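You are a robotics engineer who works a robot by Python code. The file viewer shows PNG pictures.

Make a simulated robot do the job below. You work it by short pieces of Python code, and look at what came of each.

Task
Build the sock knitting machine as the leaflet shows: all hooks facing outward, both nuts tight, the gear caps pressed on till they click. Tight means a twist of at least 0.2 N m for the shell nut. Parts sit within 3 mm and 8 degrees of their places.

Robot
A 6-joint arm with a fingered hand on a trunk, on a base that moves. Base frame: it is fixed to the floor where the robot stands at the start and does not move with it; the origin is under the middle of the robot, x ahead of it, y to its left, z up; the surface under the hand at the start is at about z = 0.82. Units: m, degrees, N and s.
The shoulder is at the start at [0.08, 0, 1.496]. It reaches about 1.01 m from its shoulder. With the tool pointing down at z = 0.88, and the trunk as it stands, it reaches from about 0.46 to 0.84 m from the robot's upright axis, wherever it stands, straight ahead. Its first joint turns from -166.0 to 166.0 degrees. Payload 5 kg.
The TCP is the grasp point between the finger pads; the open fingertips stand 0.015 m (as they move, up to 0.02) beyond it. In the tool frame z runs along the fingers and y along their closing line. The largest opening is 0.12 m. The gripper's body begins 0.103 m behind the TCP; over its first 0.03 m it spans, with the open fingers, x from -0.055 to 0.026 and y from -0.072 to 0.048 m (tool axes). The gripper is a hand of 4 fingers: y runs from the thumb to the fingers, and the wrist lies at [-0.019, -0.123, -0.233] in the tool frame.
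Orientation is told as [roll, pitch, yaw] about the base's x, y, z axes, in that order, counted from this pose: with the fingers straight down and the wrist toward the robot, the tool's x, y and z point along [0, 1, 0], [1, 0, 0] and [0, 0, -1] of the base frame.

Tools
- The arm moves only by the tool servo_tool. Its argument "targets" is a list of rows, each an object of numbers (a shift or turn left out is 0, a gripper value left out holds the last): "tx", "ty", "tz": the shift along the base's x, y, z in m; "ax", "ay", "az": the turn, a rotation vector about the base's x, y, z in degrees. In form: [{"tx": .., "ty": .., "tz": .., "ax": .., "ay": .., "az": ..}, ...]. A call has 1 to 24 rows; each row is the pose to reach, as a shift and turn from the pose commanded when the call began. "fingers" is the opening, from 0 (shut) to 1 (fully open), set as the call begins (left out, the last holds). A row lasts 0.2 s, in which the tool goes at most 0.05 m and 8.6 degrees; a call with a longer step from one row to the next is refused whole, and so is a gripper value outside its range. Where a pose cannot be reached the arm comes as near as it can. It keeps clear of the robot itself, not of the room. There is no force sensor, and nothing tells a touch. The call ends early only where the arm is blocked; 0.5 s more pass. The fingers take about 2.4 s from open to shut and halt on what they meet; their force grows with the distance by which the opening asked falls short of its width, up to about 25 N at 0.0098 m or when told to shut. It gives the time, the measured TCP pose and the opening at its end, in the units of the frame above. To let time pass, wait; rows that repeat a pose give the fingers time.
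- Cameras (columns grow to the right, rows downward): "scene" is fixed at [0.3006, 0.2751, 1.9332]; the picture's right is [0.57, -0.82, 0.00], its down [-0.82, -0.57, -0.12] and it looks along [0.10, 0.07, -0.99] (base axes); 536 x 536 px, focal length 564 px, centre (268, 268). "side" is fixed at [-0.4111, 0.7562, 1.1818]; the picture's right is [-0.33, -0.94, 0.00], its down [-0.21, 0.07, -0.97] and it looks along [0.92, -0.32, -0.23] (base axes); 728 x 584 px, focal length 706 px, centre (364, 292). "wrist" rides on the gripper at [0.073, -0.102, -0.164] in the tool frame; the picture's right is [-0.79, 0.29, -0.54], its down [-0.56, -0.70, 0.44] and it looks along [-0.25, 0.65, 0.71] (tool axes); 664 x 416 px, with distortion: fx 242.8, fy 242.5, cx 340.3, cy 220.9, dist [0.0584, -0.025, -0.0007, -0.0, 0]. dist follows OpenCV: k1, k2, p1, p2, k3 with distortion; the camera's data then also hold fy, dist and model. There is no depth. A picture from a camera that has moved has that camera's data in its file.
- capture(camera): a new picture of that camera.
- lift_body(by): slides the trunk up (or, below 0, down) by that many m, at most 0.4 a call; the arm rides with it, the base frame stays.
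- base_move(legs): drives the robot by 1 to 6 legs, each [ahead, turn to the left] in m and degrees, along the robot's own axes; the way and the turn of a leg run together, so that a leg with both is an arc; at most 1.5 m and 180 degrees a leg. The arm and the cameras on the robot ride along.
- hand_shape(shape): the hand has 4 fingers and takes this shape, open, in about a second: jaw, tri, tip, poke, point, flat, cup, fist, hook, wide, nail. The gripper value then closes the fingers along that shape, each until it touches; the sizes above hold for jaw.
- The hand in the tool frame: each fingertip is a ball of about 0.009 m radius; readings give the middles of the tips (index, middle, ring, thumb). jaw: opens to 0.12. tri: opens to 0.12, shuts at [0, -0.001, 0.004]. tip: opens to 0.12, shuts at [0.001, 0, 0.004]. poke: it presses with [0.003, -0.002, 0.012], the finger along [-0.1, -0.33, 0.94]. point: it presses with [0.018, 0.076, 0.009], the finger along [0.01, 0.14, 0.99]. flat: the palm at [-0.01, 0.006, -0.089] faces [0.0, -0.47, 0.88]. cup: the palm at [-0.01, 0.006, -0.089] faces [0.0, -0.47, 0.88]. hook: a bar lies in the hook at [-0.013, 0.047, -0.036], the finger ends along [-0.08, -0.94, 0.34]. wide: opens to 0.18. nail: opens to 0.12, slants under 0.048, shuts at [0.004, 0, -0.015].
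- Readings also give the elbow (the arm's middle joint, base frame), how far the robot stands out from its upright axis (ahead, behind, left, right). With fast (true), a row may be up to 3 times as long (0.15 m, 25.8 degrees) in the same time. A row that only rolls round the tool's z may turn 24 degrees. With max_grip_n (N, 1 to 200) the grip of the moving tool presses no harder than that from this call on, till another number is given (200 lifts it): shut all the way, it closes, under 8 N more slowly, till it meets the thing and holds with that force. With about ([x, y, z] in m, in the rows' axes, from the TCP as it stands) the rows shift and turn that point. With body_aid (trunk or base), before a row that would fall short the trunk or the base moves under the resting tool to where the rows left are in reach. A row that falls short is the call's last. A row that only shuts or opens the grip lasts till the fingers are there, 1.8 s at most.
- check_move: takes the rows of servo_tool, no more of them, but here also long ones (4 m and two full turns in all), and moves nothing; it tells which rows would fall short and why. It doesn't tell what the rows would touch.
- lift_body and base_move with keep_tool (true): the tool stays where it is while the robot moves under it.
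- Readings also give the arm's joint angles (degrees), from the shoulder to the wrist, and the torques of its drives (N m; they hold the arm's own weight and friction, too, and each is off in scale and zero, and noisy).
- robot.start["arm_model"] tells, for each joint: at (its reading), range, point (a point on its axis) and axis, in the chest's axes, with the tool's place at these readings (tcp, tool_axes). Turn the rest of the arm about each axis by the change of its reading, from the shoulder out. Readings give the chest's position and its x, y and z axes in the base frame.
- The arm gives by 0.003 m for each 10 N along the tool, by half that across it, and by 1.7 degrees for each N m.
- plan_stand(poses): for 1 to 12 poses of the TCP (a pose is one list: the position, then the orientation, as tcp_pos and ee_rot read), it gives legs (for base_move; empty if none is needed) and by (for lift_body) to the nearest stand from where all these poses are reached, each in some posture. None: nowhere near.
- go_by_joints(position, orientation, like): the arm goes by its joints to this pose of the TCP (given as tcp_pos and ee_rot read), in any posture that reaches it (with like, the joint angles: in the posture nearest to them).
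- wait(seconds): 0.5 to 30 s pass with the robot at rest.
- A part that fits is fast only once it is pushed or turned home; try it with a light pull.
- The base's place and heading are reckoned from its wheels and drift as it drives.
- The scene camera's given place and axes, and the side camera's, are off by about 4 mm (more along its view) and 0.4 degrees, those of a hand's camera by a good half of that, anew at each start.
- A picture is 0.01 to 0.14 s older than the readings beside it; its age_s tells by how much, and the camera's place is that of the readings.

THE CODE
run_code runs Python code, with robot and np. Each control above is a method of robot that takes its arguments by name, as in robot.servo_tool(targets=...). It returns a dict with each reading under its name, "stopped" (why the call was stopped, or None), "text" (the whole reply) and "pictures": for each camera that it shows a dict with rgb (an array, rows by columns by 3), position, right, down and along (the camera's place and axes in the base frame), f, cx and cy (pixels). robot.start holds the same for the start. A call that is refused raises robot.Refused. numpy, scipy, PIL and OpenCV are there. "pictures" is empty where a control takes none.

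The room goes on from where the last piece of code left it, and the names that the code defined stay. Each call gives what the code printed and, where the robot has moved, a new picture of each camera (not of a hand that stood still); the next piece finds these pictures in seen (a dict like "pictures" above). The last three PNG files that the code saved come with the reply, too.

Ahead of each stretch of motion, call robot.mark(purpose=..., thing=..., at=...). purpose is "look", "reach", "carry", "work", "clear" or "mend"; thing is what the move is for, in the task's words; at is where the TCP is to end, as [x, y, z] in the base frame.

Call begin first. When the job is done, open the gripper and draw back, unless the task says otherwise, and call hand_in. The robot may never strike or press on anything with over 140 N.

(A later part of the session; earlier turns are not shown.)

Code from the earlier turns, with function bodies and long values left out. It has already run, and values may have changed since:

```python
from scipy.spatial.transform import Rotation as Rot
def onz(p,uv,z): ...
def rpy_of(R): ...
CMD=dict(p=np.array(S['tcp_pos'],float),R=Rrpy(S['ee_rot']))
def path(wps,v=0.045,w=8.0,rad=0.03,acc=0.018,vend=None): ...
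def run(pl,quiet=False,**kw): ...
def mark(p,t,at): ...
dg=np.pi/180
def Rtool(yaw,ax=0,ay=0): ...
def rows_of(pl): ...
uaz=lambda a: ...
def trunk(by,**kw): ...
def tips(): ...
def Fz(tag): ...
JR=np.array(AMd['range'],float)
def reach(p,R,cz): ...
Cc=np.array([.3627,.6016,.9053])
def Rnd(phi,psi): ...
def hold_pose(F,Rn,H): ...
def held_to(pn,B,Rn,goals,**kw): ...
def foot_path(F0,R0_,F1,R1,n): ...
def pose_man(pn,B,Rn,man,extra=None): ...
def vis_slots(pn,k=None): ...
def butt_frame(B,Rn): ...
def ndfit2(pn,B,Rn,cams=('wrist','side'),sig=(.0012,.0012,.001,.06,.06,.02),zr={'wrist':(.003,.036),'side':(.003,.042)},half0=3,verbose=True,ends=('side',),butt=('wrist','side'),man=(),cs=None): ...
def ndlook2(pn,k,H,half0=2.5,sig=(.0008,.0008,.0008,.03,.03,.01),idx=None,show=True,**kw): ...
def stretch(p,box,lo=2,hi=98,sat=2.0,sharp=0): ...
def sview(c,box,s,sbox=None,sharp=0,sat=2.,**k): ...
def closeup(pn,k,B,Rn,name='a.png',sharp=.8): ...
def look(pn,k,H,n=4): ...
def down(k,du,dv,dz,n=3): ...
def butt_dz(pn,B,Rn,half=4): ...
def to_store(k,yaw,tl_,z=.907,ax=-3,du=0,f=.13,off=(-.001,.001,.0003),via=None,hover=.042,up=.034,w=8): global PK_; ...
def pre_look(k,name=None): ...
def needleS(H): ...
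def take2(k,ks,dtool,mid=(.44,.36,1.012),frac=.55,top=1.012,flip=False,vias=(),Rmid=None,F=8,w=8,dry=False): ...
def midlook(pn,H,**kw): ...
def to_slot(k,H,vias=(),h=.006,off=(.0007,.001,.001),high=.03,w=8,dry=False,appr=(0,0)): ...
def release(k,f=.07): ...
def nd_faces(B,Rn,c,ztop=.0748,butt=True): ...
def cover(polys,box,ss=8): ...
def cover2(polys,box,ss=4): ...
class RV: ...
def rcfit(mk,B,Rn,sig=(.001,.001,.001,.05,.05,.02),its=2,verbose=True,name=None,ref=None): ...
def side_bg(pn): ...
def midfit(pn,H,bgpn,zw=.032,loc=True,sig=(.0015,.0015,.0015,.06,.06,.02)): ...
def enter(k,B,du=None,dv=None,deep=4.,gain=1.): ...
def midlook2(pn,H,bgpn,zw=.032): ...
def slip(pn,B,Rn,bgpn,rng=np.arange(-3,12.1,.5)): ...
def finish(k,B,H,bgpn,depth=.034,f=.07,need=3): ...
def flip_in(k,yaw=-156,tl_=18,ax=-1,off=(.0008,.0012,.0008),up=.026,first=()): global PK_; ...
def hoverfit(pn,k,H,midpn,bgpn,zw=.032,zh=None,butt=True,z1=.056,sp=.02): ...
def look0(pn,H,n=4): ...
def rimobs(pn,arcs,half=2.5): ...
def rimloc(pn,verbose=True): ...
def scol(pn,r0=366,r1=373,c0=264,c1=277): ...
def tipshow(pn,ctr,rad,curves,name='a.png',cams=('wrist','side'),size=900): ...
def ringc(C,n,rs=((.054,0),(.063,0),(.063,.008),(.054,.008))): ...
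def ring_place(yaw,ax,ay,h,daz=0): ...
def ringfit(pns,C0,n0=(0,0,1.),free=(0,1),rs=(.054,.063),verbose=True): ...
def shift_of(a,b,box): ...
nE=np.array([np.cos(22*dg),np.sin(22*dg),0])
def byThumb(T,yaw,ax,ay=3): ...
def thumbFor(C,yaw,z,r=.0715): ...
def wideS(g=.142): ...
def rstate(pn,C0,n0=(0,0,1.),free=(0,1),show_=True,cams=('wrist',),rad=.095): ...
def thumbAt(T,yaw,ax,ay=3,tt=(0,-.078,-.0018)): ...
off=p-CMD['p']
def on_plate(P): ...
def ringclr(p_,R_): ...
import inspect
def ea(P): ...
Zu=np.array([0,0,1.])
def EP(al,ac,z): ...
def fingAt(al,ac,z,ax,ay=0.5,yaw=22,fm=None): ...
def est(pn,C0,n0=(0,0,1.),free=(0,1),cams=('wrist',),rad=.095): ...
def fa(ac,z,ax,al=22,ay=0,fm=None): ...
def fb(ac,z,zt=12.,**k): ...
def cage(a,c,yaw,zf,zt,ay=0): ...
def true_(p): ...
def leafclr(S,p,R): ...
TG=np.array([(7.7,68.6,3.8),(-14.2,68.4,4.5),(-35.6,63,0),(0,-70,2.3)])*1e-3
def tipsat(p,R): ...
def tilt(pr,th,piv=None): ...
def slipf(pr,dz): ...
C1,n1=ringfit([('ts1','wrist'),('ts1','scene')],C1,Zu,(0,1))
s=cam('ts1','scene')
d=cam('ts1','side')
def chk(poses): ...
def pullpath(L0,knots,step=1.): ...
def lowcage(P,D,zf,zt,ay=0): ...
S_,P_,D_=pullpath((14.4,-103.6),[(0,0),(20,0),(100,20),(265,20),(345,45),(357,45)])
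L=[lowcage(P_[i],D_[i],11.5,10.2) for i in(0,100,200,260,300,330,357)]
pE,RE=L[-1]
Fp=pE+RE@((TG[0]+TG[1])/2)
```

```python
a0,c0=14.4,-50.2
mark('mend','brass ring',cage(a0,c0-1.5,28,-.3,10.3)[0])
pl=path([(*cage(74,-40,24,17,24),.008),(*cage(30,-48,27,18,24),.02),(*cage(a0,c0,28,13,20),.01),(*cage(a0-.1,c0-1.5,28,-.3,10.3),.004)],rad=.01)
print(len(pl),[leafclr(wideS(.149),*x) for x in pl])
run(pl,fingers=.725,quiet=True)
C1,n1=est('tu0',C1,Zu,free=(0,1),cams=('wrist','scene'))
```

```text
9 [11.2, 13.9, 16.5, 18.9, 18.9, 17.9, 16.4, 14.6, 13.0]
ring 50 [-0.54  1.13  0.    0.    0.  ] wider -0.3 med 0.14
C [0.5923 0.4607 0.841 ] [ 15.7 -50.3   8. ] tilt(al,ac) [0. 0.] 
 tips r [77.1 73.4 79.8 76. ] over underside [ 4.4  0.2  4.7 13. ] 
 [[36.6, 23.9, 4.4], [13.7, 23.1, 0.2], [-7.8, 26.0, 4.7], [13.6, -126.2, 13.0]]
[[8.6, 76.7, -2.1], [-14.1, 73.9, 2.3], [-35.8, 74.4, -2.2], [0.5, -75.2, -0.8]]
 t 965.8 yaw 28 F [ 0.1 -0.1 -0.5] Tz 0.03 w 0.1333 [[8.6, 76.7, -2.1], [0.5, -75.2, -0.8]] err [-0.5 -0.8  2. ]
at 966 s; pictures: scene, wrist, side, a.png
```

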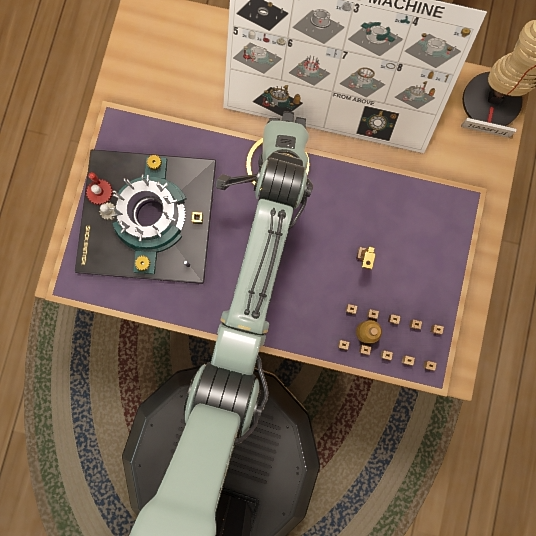

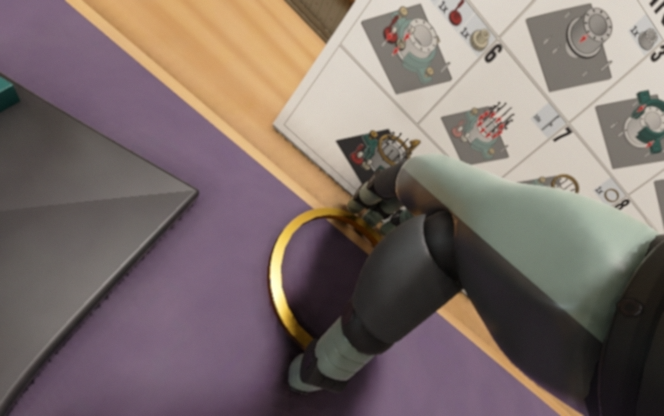

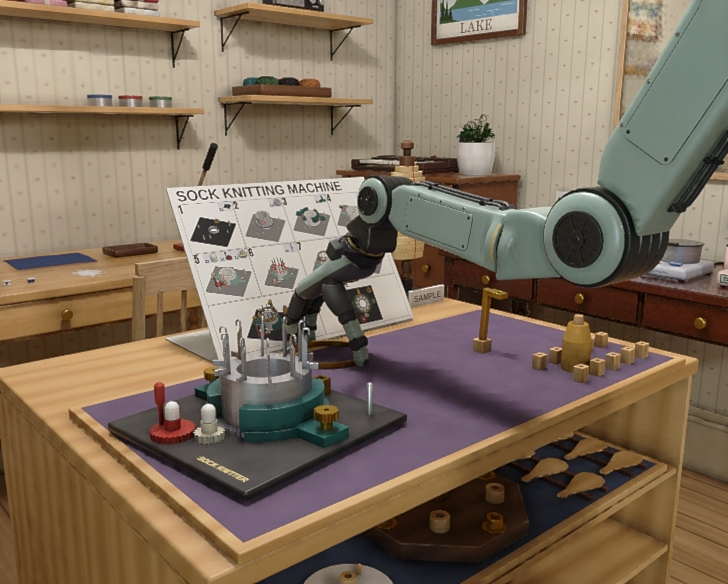

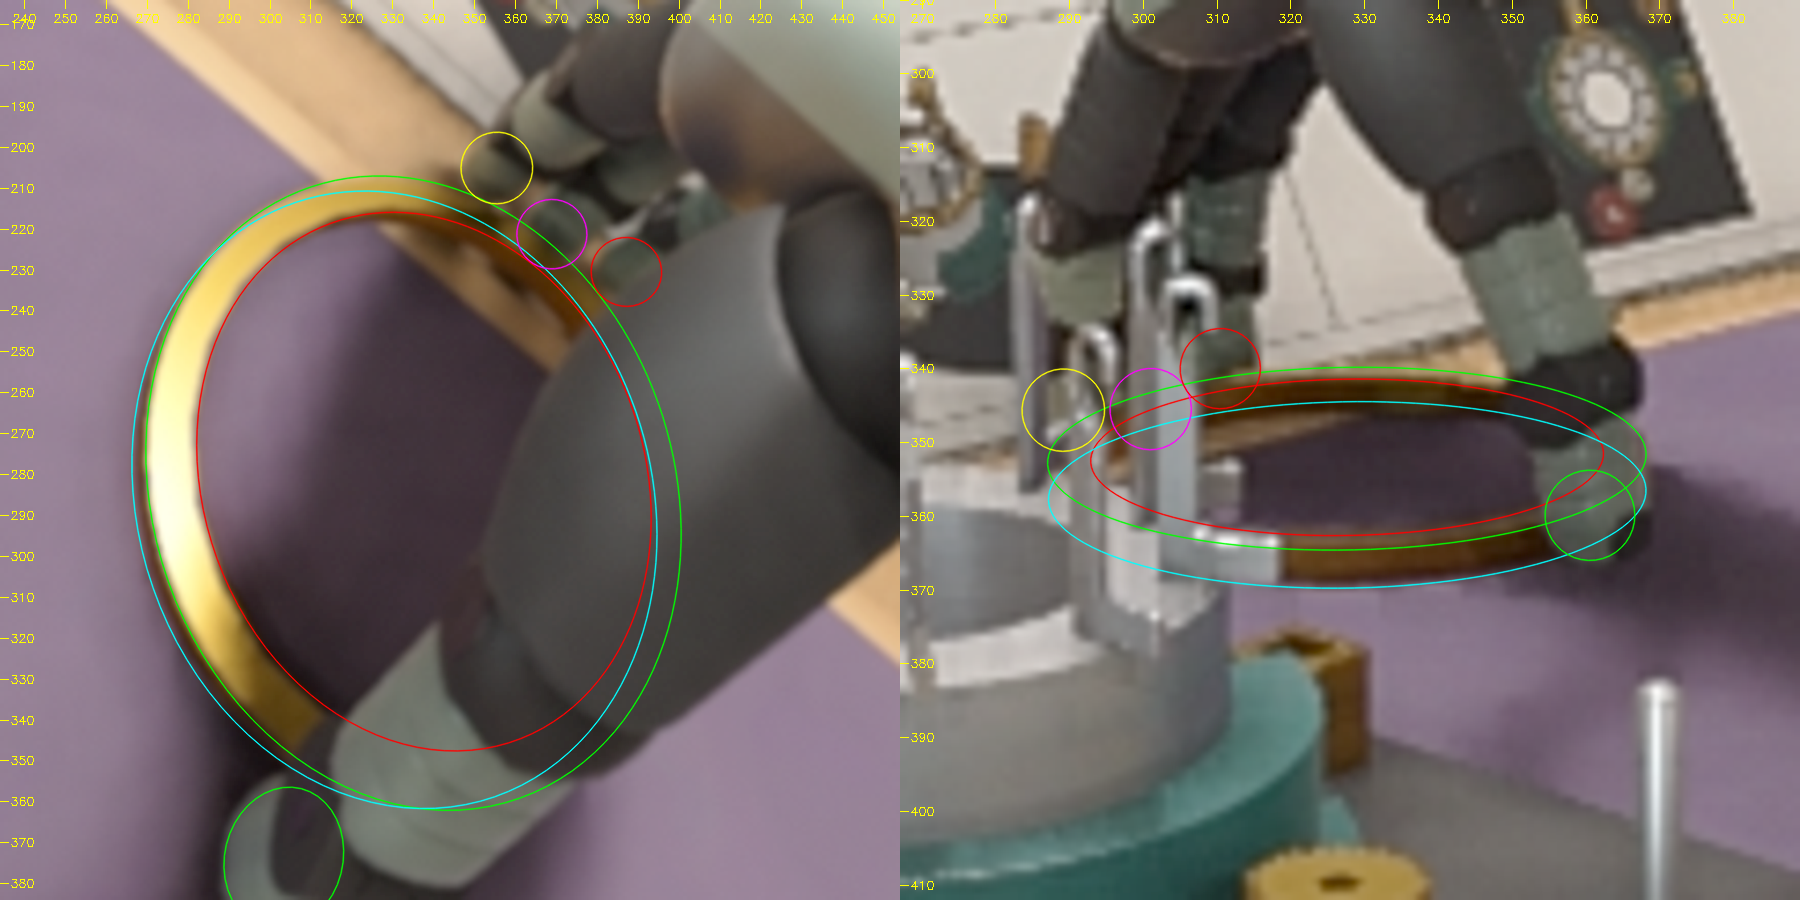

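```python
x=cage(a0,c0-2.3,28,.1,10.5)
run([x]*3,fingers=.58,max_grip_n=7,quiet=True);tips()
C1,n1=est('tu1',C1-nE*.002,Zu,free=(0,1),cams=('wrist','scene'))
```

```text
t 966.9 gap 139.2 w 0.1192 [[7.3, 69.8, 3.3], [-0.2, -69.2, 3.0]]
ring 58 [ 0.47 -0.74  0.    0.    0.  ] wider -0.09 med 0.27
C [0.5909 0.4592 0.841 ] [ 14.8 -52.1   8. ] tilt(al,ac) [0. 0.] 
 tips r [69.  69.3 70.  70.9] over underside [ 1.3  1.   5.  10.7] 
 [[33.5, 14.3, 1.3], [11.8, 17.1, 1.0], [-11.0, 13.0, 5.0], [12.3, -123.0, 10.7]]
[[7.3, 69.8, 3.3], [-14.5, 70.5, 3.5], [-36.8, 63.9, -0.1], [-0.2, -69.2, 3.0]]
 t 966.9 yaw 28 F [-0.2  1.8  1.9] Tz 0.01 w 0.1192 [[7.3, 69.8, 3.3], [-0.2, -69.2, 3.0]] err [-0.8 -1.2  0.6]
at 967 s; pictures: scene, wrist, side, a.png
```

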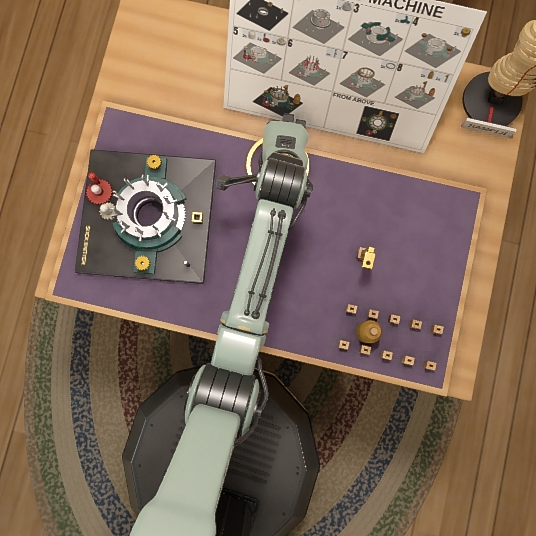

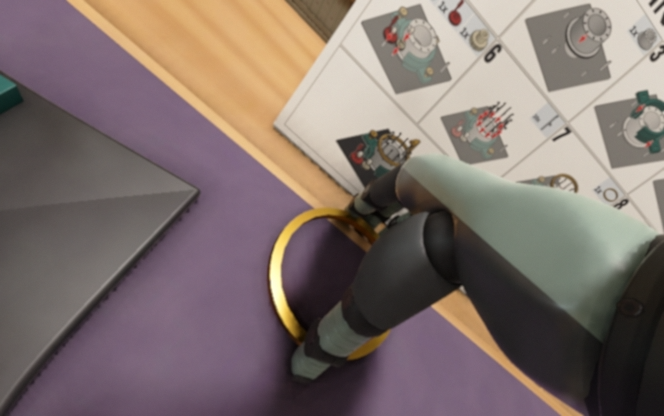

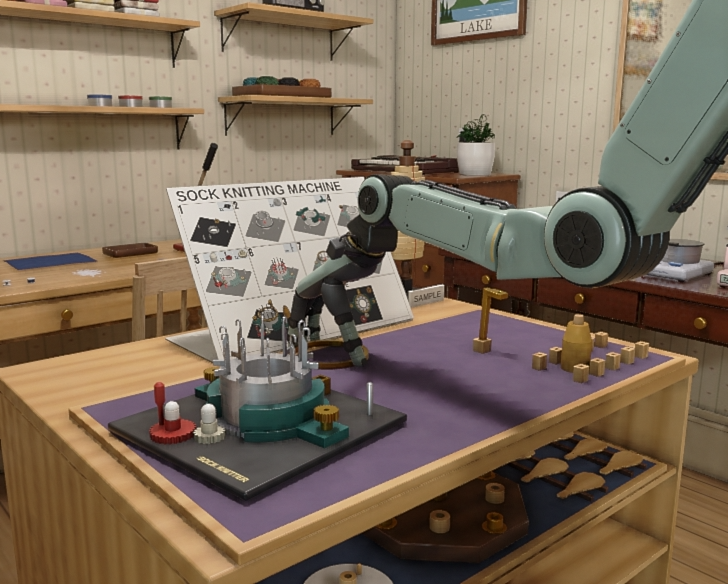

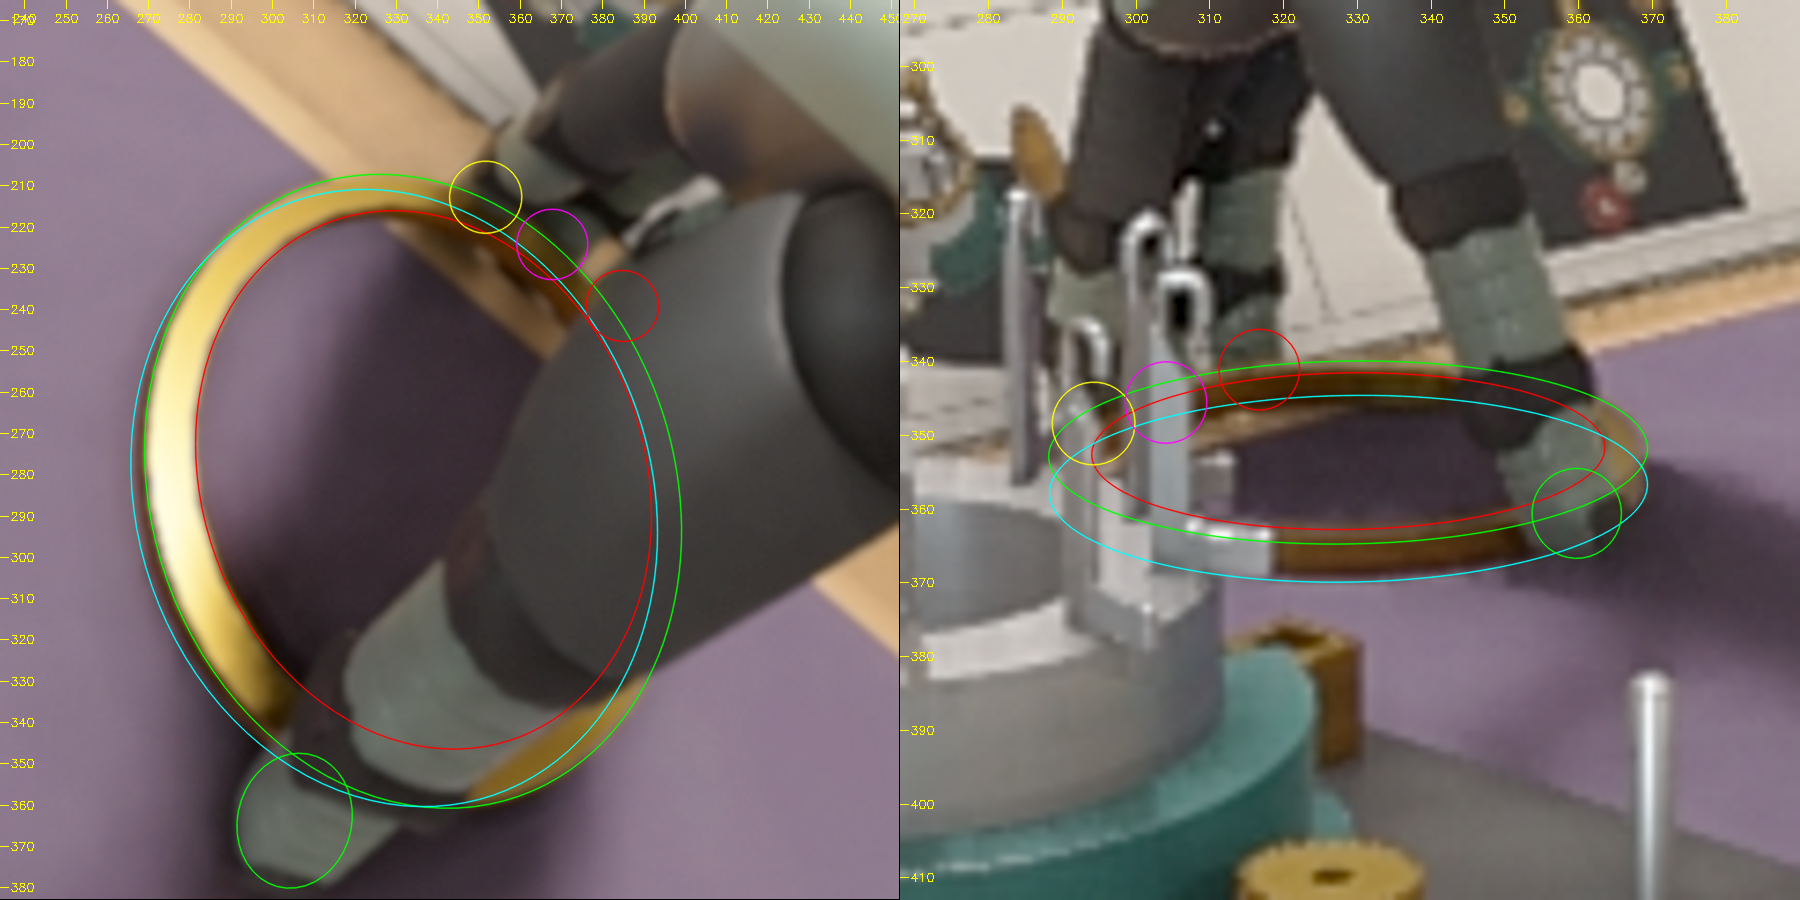

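```python
x0=(CMD['p'].copy(),CMD['R'].copy())
pl=[slipf(x0,dz) for dz in(1.3,2.4,2.4,0,-3,-6,-9,-11.5,-13)]
run(pl)
th=5.3*dg;u=uaz(28);Lp=C1-u*.0626-Zu*.008;nn=Zu*np.cos(th)-u*np.sin(th);Cg=Lp+(u*np.cos(th)+Zu*np.sin(th))*.0626+nn*.008
C2_,n2_=est('tu2',Cg,nn,free=(0,1,2,3,4),cams=('wrist','side'))
```

```text
t 969.1 tcp [0.5881, 0.4633, 0.8464] [0.4, -1.3, 27.8] err mm [-1.2 -2.5 -2.2] deg [ 0.09  0.68 -0.19] w 0.1191 stop None
   q [-2.4, 20.2, 0.0, 78.9, 5.8, -61.2, -8.9] tq [-0.67, 20.59, 0.95, 11.45, 0.19, 1.43, 0.25] chest [-0.079, 0.1871, 1.4306]
ring 57 [0.87 0.69 0.88 1.33 0.01] wider -0.28 med 0.11
C [0.5909 0.4594 0.8476] [ 15.  -52.   14.6] tilt(al,ac) [-1.8 -5.8] 
 tips r [69.7 70.2 71.  69.9] over underside [-0.1 -0.   4.5 11.1] 
 [[33.6, 15.7, 13.9], [12.0, 18.5, 13.6], [-10.9, 14.1, 16.9], [12.2, -121.9, 10.7]]
[[7.3, 69.8, 3.3], [-14.5, 70.5, 3.5], [-36.8, 63.9, -0.1], [-0.2, -69.2, 3.0]]
 t 969.1 yaw 28 F [0.1 1.1 0.7] Tz -0.11 w 0.1191 [[7.3, 69.8, 3.3], [-0.2, -69.2, 3.0]] err [-1.7 -2.3  2.2]
at 969 s; pictures: scene, wrist, side, a.png
```

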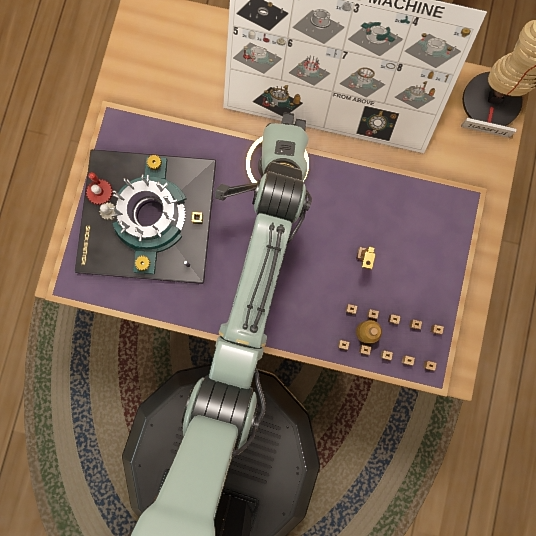

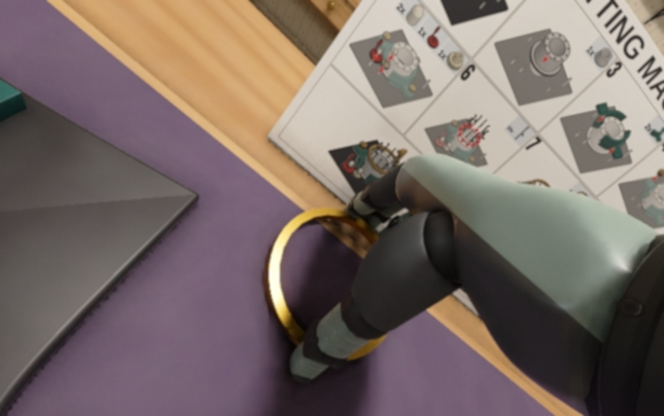

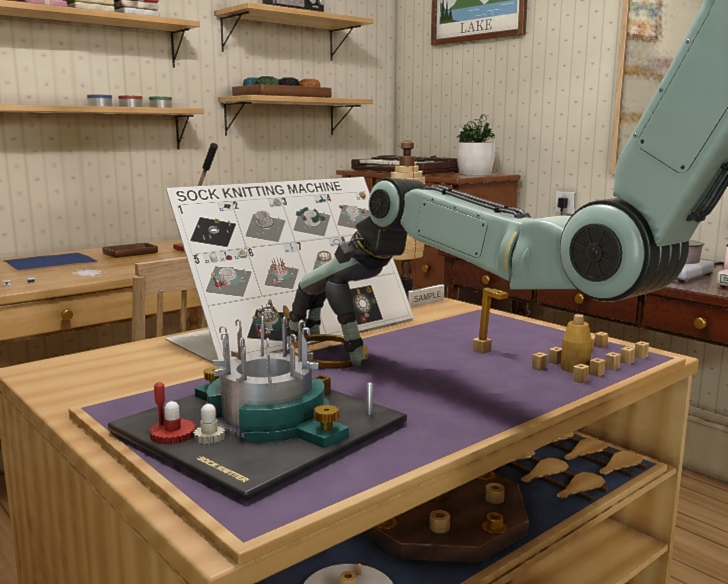

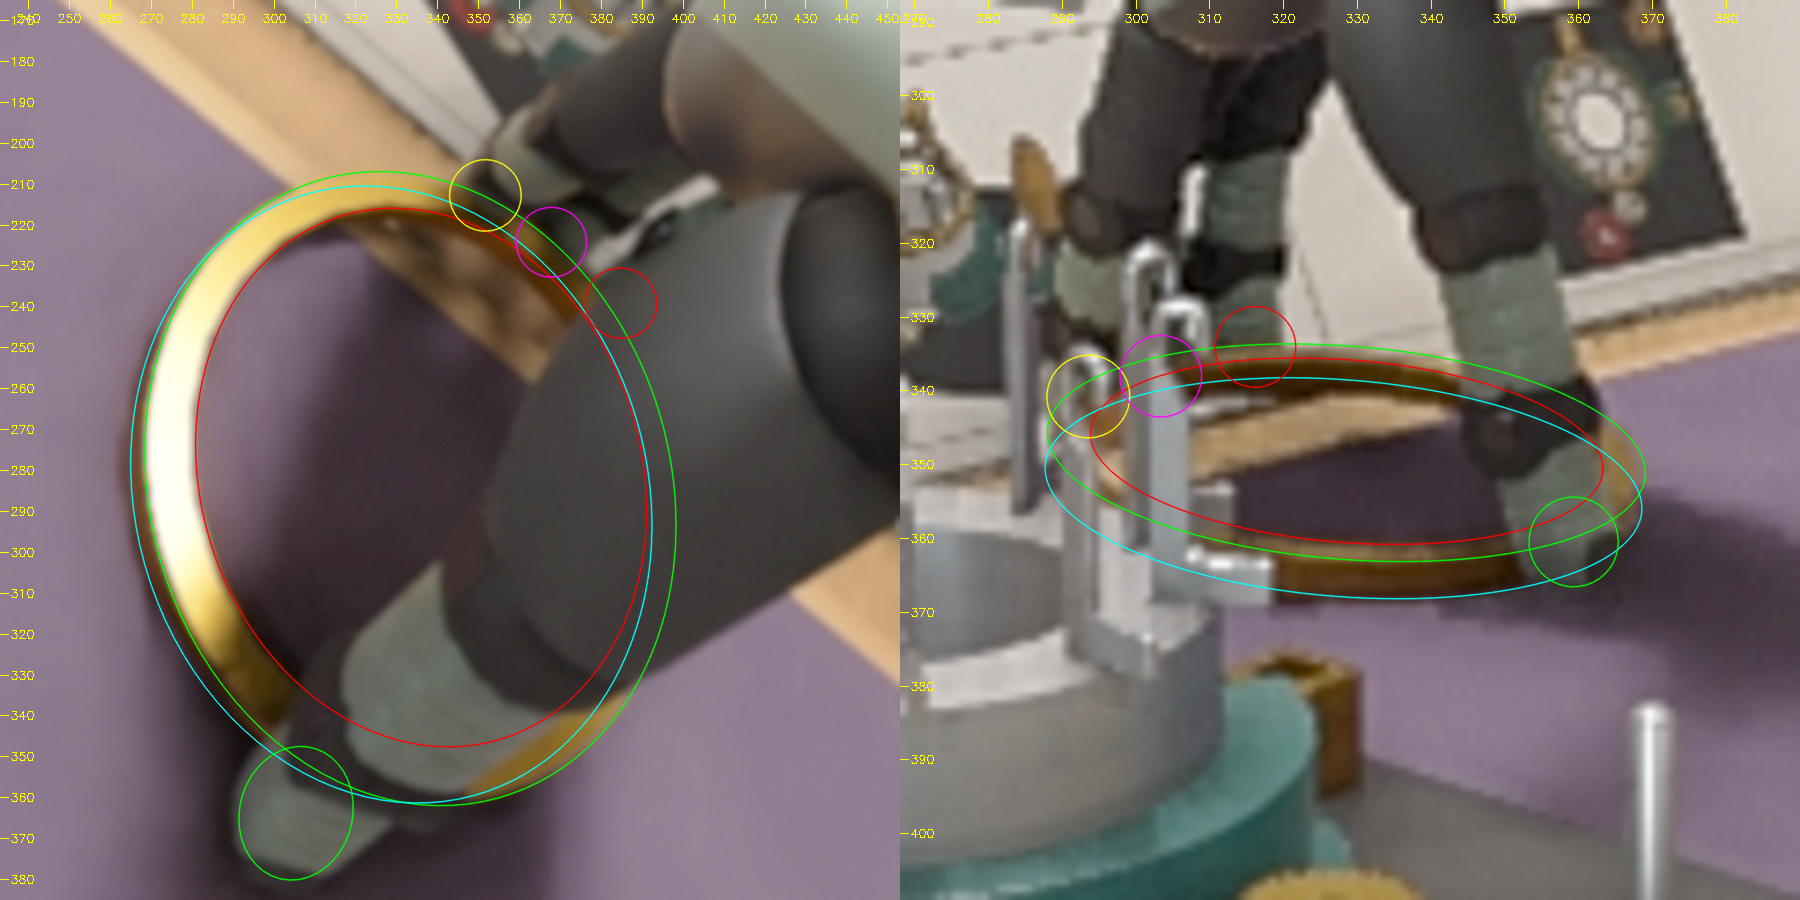

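```python
X0=(CMD['p'].copy(),CMD['R'].copy());RG0=(C2_.copy(),n2_.copy());LP0=np.array([8.5,-114.])
S_,P_,D_=pullpath(LP0,[(0,6),(8,6),(70,17),(245,17),(325,45),(400,45)])
def pmove(s,p,R=None):
    P=[np.interp(s,S_,P_[:,k]) for k in(0,1)];Q=Rot.from_rotvec([0,0,(np.interp(s,S_,D_)-6)*dg]).as_matrix();q=EP(*P,0)+Q@(p-EP(*LP0,0));return (q,Q@R)
def ppose(s):
    d=true_(X0[0])-X0[0];q,R=pmove(s,X0[0]+d,X0[1]);return q-d,R
def pring(s): return pmove(s,*RG0)
def prof(s0,s1,v,acc=4.):
    L=s1-s0;u=np.linspace(0,L,2000);f=np.minimum(v,np.sqrt(2.**2+2*acc*np.minimum(u,L-u)));T=np.r_[0,np.cumsum(np.diff(u)/f[1:])];N=int(np.ceil(T[-1]));return s0+np.interp(np.arange(1,N+1)*T[-1]/N,T,u)
for s_ in(140,245,300,330,340,350): print(s_,np.round(P_[s_],1),D_[s_],ea(pring(s_)[0]),tipsat(*ppose(s_))[3])
print(robot.check_move(targets=rows_of([ppose(x) for x in(100,200,245,270,290,310,330,350)]))['text'][:200])
mark('mend','brass ring',ppose(345)[0])
run([ppose(x) for x in prof(0,140,16)])
Cr,nr=est('tu3',*pring(140),free=(0,1,2,3,4),cams=('wrist','side'))
```

```text
140 [ -25.2 -249.5] 17.0 [  -7.  -190.    14.6] [-23.2, -258.0, 10.5]
245 [ -55.9 -350. ] 17.0 [ -37.7 -290.4   14.6] [-53.9, -358.5, 10.5]
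300 [ -80.6 -398.8] 36.25 [ -43.8 -348.6   14.6] [-81.5, -407.5, 10.5]
330 [-100.5 -421.3] 45.0 [ -56.4 -377.2   14.6] [-102.7, -429.7, 10.5]
340 [-107.5 -428.3] 45.0 [ -63.5 -384.3   14.6] [-109.7, -436.8, 10.5]
350 [-114.6 -435.4] 45.0 [ -70.6 -391.3   14.6] [-116.8, -443.9, 10.5]
every row is in reach
fingertips at the last pose, as now bent (base frame): [[0.324, 0.323, 0.847], [0.346, 0.314, 0.846], [0.363, 0.301, 0.85], [0.277, 0.193, 0.843]]
t 972.0 tcp [0.4694, 0.3922, 0.8487] [0.2, -1.4, 38.8] err mm [ 0.5 -1.1  0.1] deg [-0.13  0.48 -0.19] w 0.1178 stop None
   q [4.9, 2.3, 0.0, 103.1, 17.1, -70.8, -26.8] tq [-0.23, 11.18, 0.74, 9.04, 0.32, 0.46, 0.12] chest [-0.079, 0.1871, 1.4307]
ring 78 [ 0.6  -0.14 -1.56 -1.5   0.72] wider -0.28 med 0.07
C [0.4719 0.3872 0.8461] [  -7.4 -189.5   13.1] tilt(al,ac) [-1.7 -4.1] 
 tips r [69.9 69.4 71.5 69.5] over underside [ 3.7  2.6  7.5 12.3] 
 [[24.4, -127.0, 14.1], [3.2, -120.6, 12.9], [-20.4, -119.3, 17.2], [-23.1, -257.2, 12.1]]
[[8.3, 69.3, 3.3], [-13.9, 69.3, 4.4], [-36.8, 63.9, -0.1], [0.2, -69.1, 1.7]]
 t 972.0 yaw 39 F [-0.1 -0.8  4.1] Tz -0.04 w 0.1178 [[8.3, 69.3, 3.3], [0.2, -69.1, 1.7]] err [-1.1 -0.3 -0.1]
at 972 s; pictures: scene, wrist, side, a.png
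```

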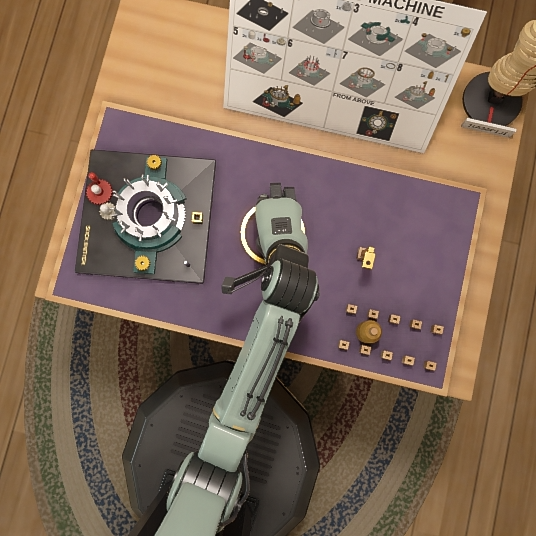

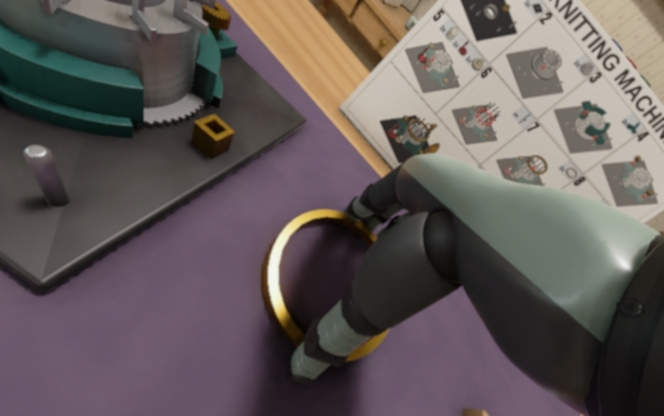

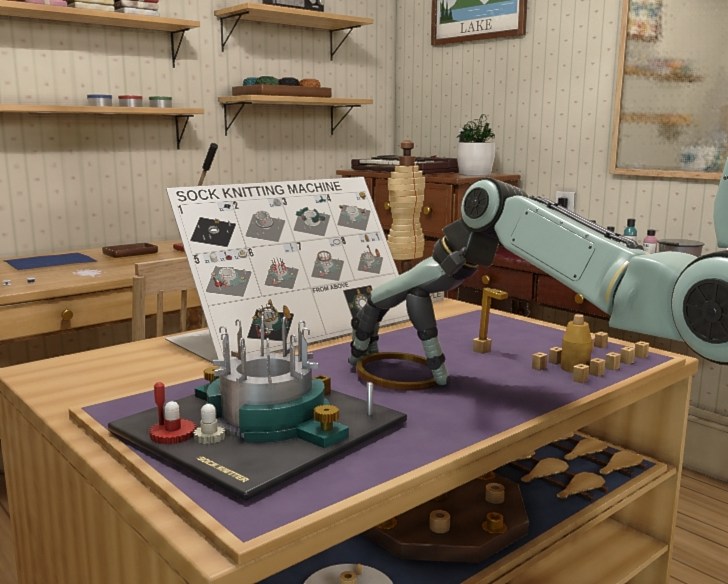

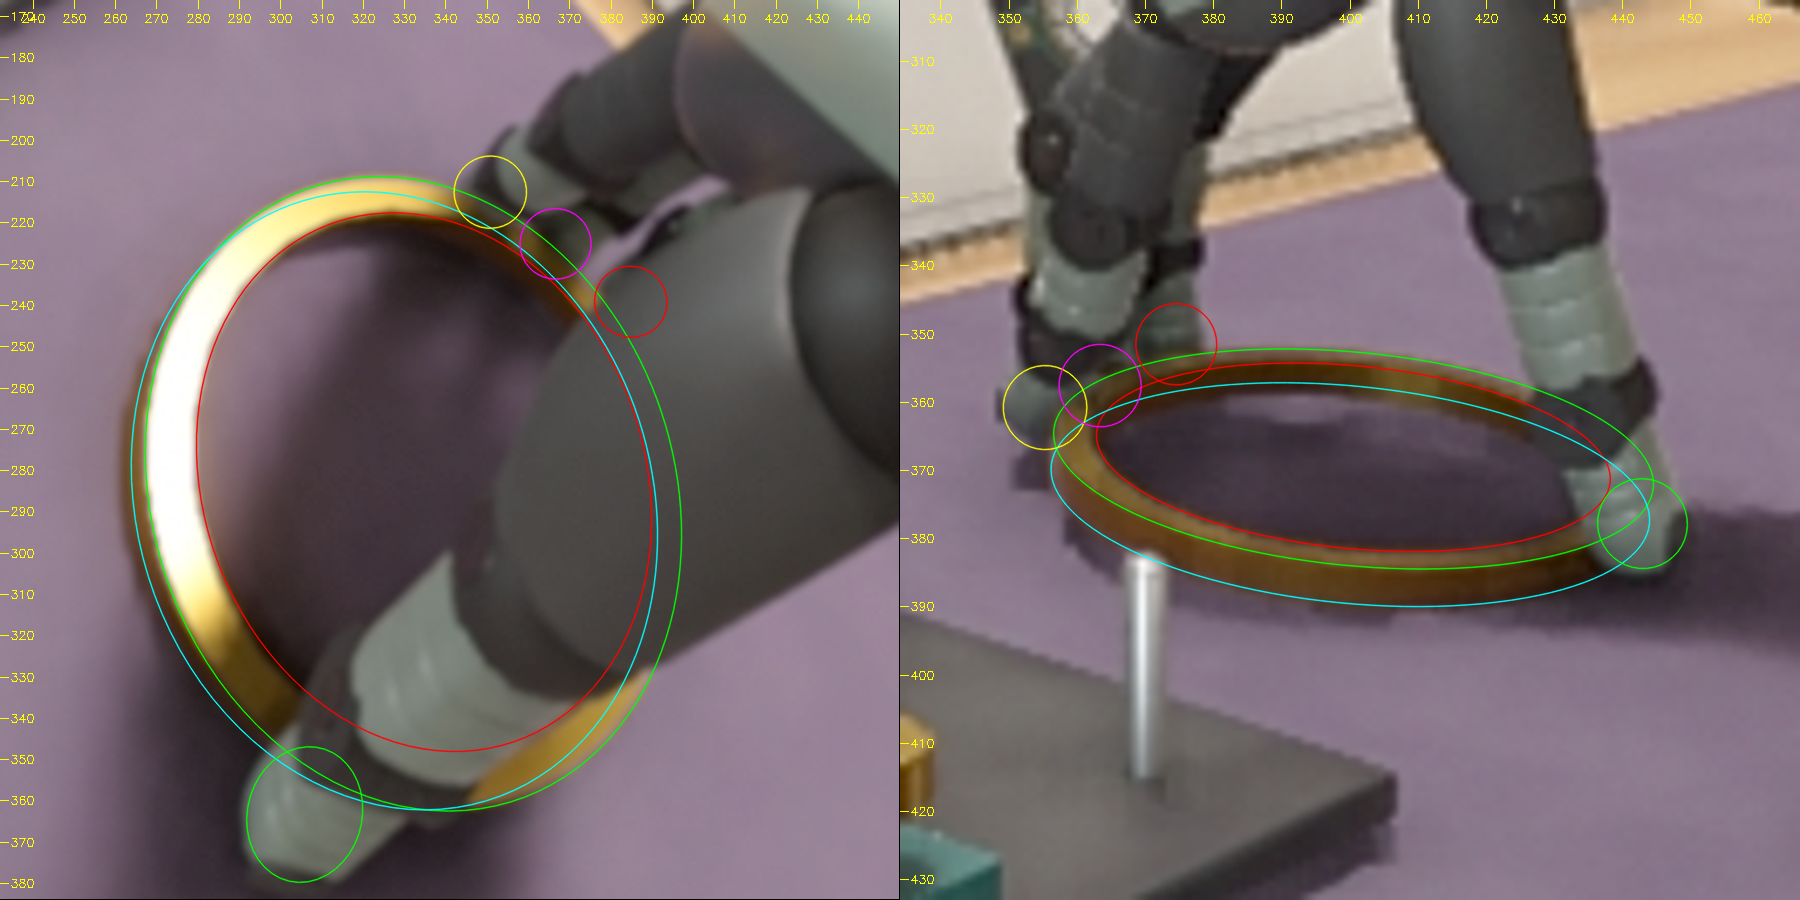

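```python
def slipt(pr,dz):
    p,R=pr;Fq=(TG[0]+TG[1])/2;T=p+R@Fq;R2=R@Rot.from_rotvec([-dz/139,0,0]).as_matrix();return T-R2@Fq,R2
X0=(CMD['p'].copy(),CMD['R'].copy());RG0=(Cr.copy(),nr.copy());LP0=np.array([-25.2,-249.5])
S_,P_,D_=pullpath(LP0,[(0,17),(4,17),(54,31),(300,31)])
def pmove(s,p,R=None):
    P=[np.interp(s,S_,P_[:,k]) for k in(0,1)];Q=Rot.from_rotvec([0,0,(np.interp(s,S_,D_)-17)*dg]).as_matrix();q=EP(*P,0)+Q@(p-EP(*LP0,0));return (q,Q@R)
def ppose2(s): return slipt(slipf(ppose(s),np.interp(s,[0,40],[0,2.0])),np.interp(s,[0,30,192,205,240],[0,.7,.7,3,7]))
for s_ in(50,150,190,205,225,238):
    x=ppose2(s_);print(s_,np.round(P_[s_],1),ea(pring(s_)[0]),tipsat(*x)[1::2],np.round(reach(*x,1.431)[1]))
x=ppose2(238);print(robot.check_move(targets=rows_of([ppose2(v) for v in(50,100,150,180,205,238)]+[slipt(x,v) for v in(15,30,45)]))['text'][:200])
```

```text
50 [ -44.7 -295.4] [ -14.  -240.8   13.1] [[12.0, -177.1, 10.8], [-44.7, -304.2, 9.8]] [ 11.  -2.   0. 107.  27. -78. -44.]
150 [ -96.2 -381.1] [ -64.4 -327.2   13.1] [[-37.2, -263.9, 10.8], [-96.3, -389.9, 9.8]] [ 24. -10.   0. 116.  33. -85. -57.]
190 [-116.8 -415.4] [ -85.  -361.5   13.1] [[-57.8, -298.2, 10.8], [-116.9, -424.2, 9.8]] [ 31. -13.   0. 118.  35. -88. -63.]
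205 [-124.5 -428.3] [ -92.7 -374.3   13.1] [[-65.5, -311.1, 10.8], [-124.6, -437.0, 7.5]] [ 35. -14.   0. 118.  37. -89. -66.]
225 [-134.8 -445.4] [-103.  -391.5   13.1] [[-75.8, -328.2, 10.8], [-134.9, -454.1, 5.2]] [ 40. -15.   0. 119.  39. -91. -70.]
238 [-141.5 -456.6] [-109.7 -402.6   13.1] [[-82.5, -339.4, 10.8], [-141.6, -465.2, 3.8]] [ 43. -15.   0. 119.  40. -93. -73.]
every row is in reach
fingertips at the last pose, as now bent (base frame): [[0.344, 0.276, 0.844], [0.362, 0.263, 0.843], [0.376, 0.245, 0.846], [0.272, 0.169, 0.794]]
at 972 s; pictures: scene, wrist, side
```

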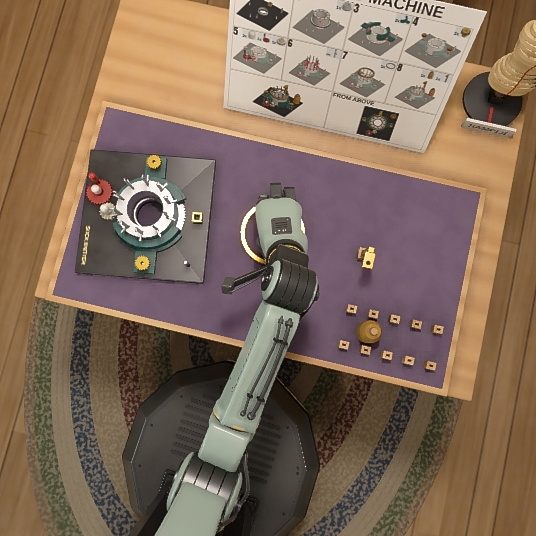

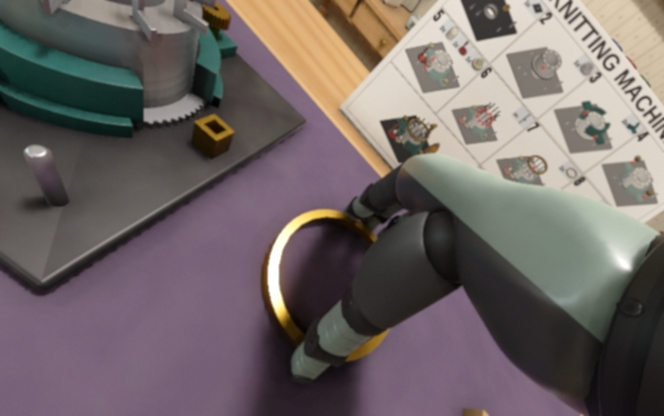

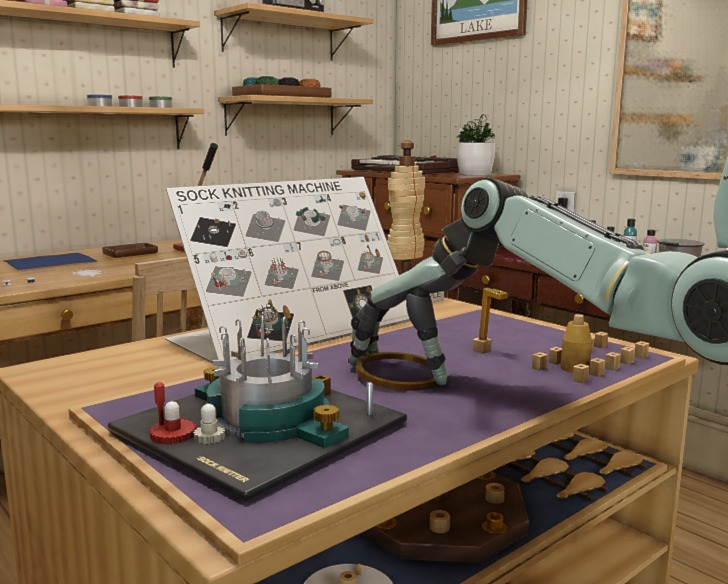

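```python
import inspect
Cr,nr=est('h0',Cr,nr,free=(0,1,2,3,4),cams=('wrist','side'))
```

```text
ring 75 [ 0.14 -0.04 -0.1  -0.06  0.11] wider -0.27 med 0.06
C [0.472  0.3871 0.846 ] [  -7.5 -189.3   13. ] tilt(al,ac) [-1.7 -4. ] 
 tips r [69.9 69.4 71.3 69.6] over underside [ 3.9  2.9  7.7 12.3] 
 [[24.4, -127.0, 14.1], [3.2, -120.6, 12.9], [-20.4, -119.3, 17.2], [-23.1, -257.2, 12.1]]
[[8.3, 69.3, 3.3], [-13.9, 69.3, 4.4], [-36.8, 63.9, -0.1], [0.2, -69.1, 1.7]]
 t 972.0 yaw 39 F [-0.1 -0.8  4.1] Tz -0.04 w 0.1178 [[8.3, 69.3, 3.3], [0.2, -69.1, 1.7]] err [-1.1 -0.3 -0.1]
at 972 s; pictures: a.png
```

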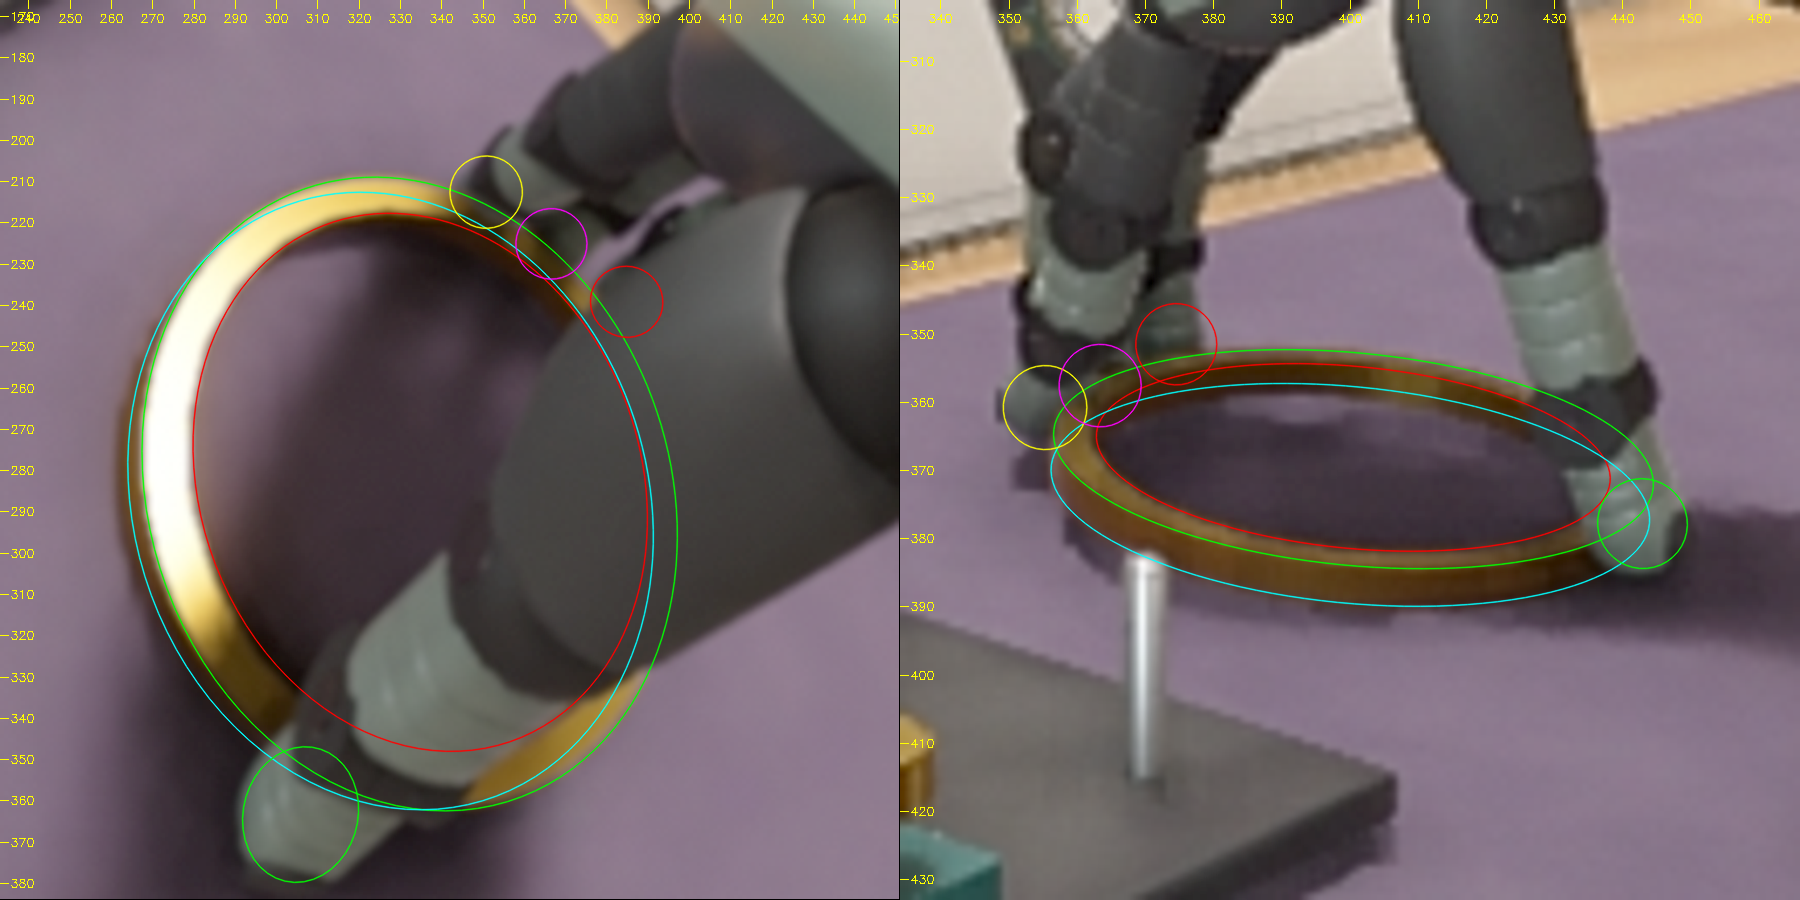

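```python
ss=prof(0,205,20);pl=[ppose2(x) for x in ss]
print(len(pl),[tipsat(*pl[i])[3] for i in (0,len(pl)//2,-3,-1)])
mark('mend','brass ring',pl[-1][0])
run(pl)
Cr,nr=est('h1',*pring(205),free=(0,1,2,3,4),cams=('wrist','side'))
```

```text
15 [[-24.3, -261.7, 10.4], [-77.0, -357.7, 9.8], [-119.0, -427.7, 9.4], [-124.6, -437.0, 7.5]]
t 975.5 tcp [0.3285, 0.2422, 0.8474] [-0.1, -1.8, 52.6] err mm [-0.2 -1.8  1.2] deg [-0.43  0.2  -0.4 ] w 0.1187 stop None
   q [34.6, -13.7, 0.0, 118.4, 36.0, -89.2, -65.1] tq [0.62, 3.54, 0.67, 9.21, 0.41, -0.07, 0.08] chest [-0.0792, 0.1874, 1.4306]
ring 67 [ 0.33  1.12 -1.06 -1.45  1.63] wider -0.42 med 0.18
C [0.3327 0.2399 0.845 ] [ -91.8 -373.6   12. ] tilt(al,ac) [-1.9 -1.5] 
 tips r [69.7 69.4 71.4 68.7] over underside [5.  5.  9.2 6.3] 
 [[-46.6, -320.4, 11.9], [-66.3, -308.9, 11.5], [-88.3, -302.3, 15.1], [-123.2, -434.6, 7.6]]
[[8.3, 69.3, 3.3], [-14.5, 69.2, 3.7], [-36.8, 63.9, -0.1], [0.1, -68.0, 3.2]]
 t 975.5 yaw 53 F [ 0.3 -3.6  2.1] Tz -0.01 w 0.1187 [[8.3, 69.3, 3.3], [0.1, -68.0, 3.2]] err [-0.9 -1.5 -1.3]
at 975 s; pictures: scene, wrist, side, a.png
```

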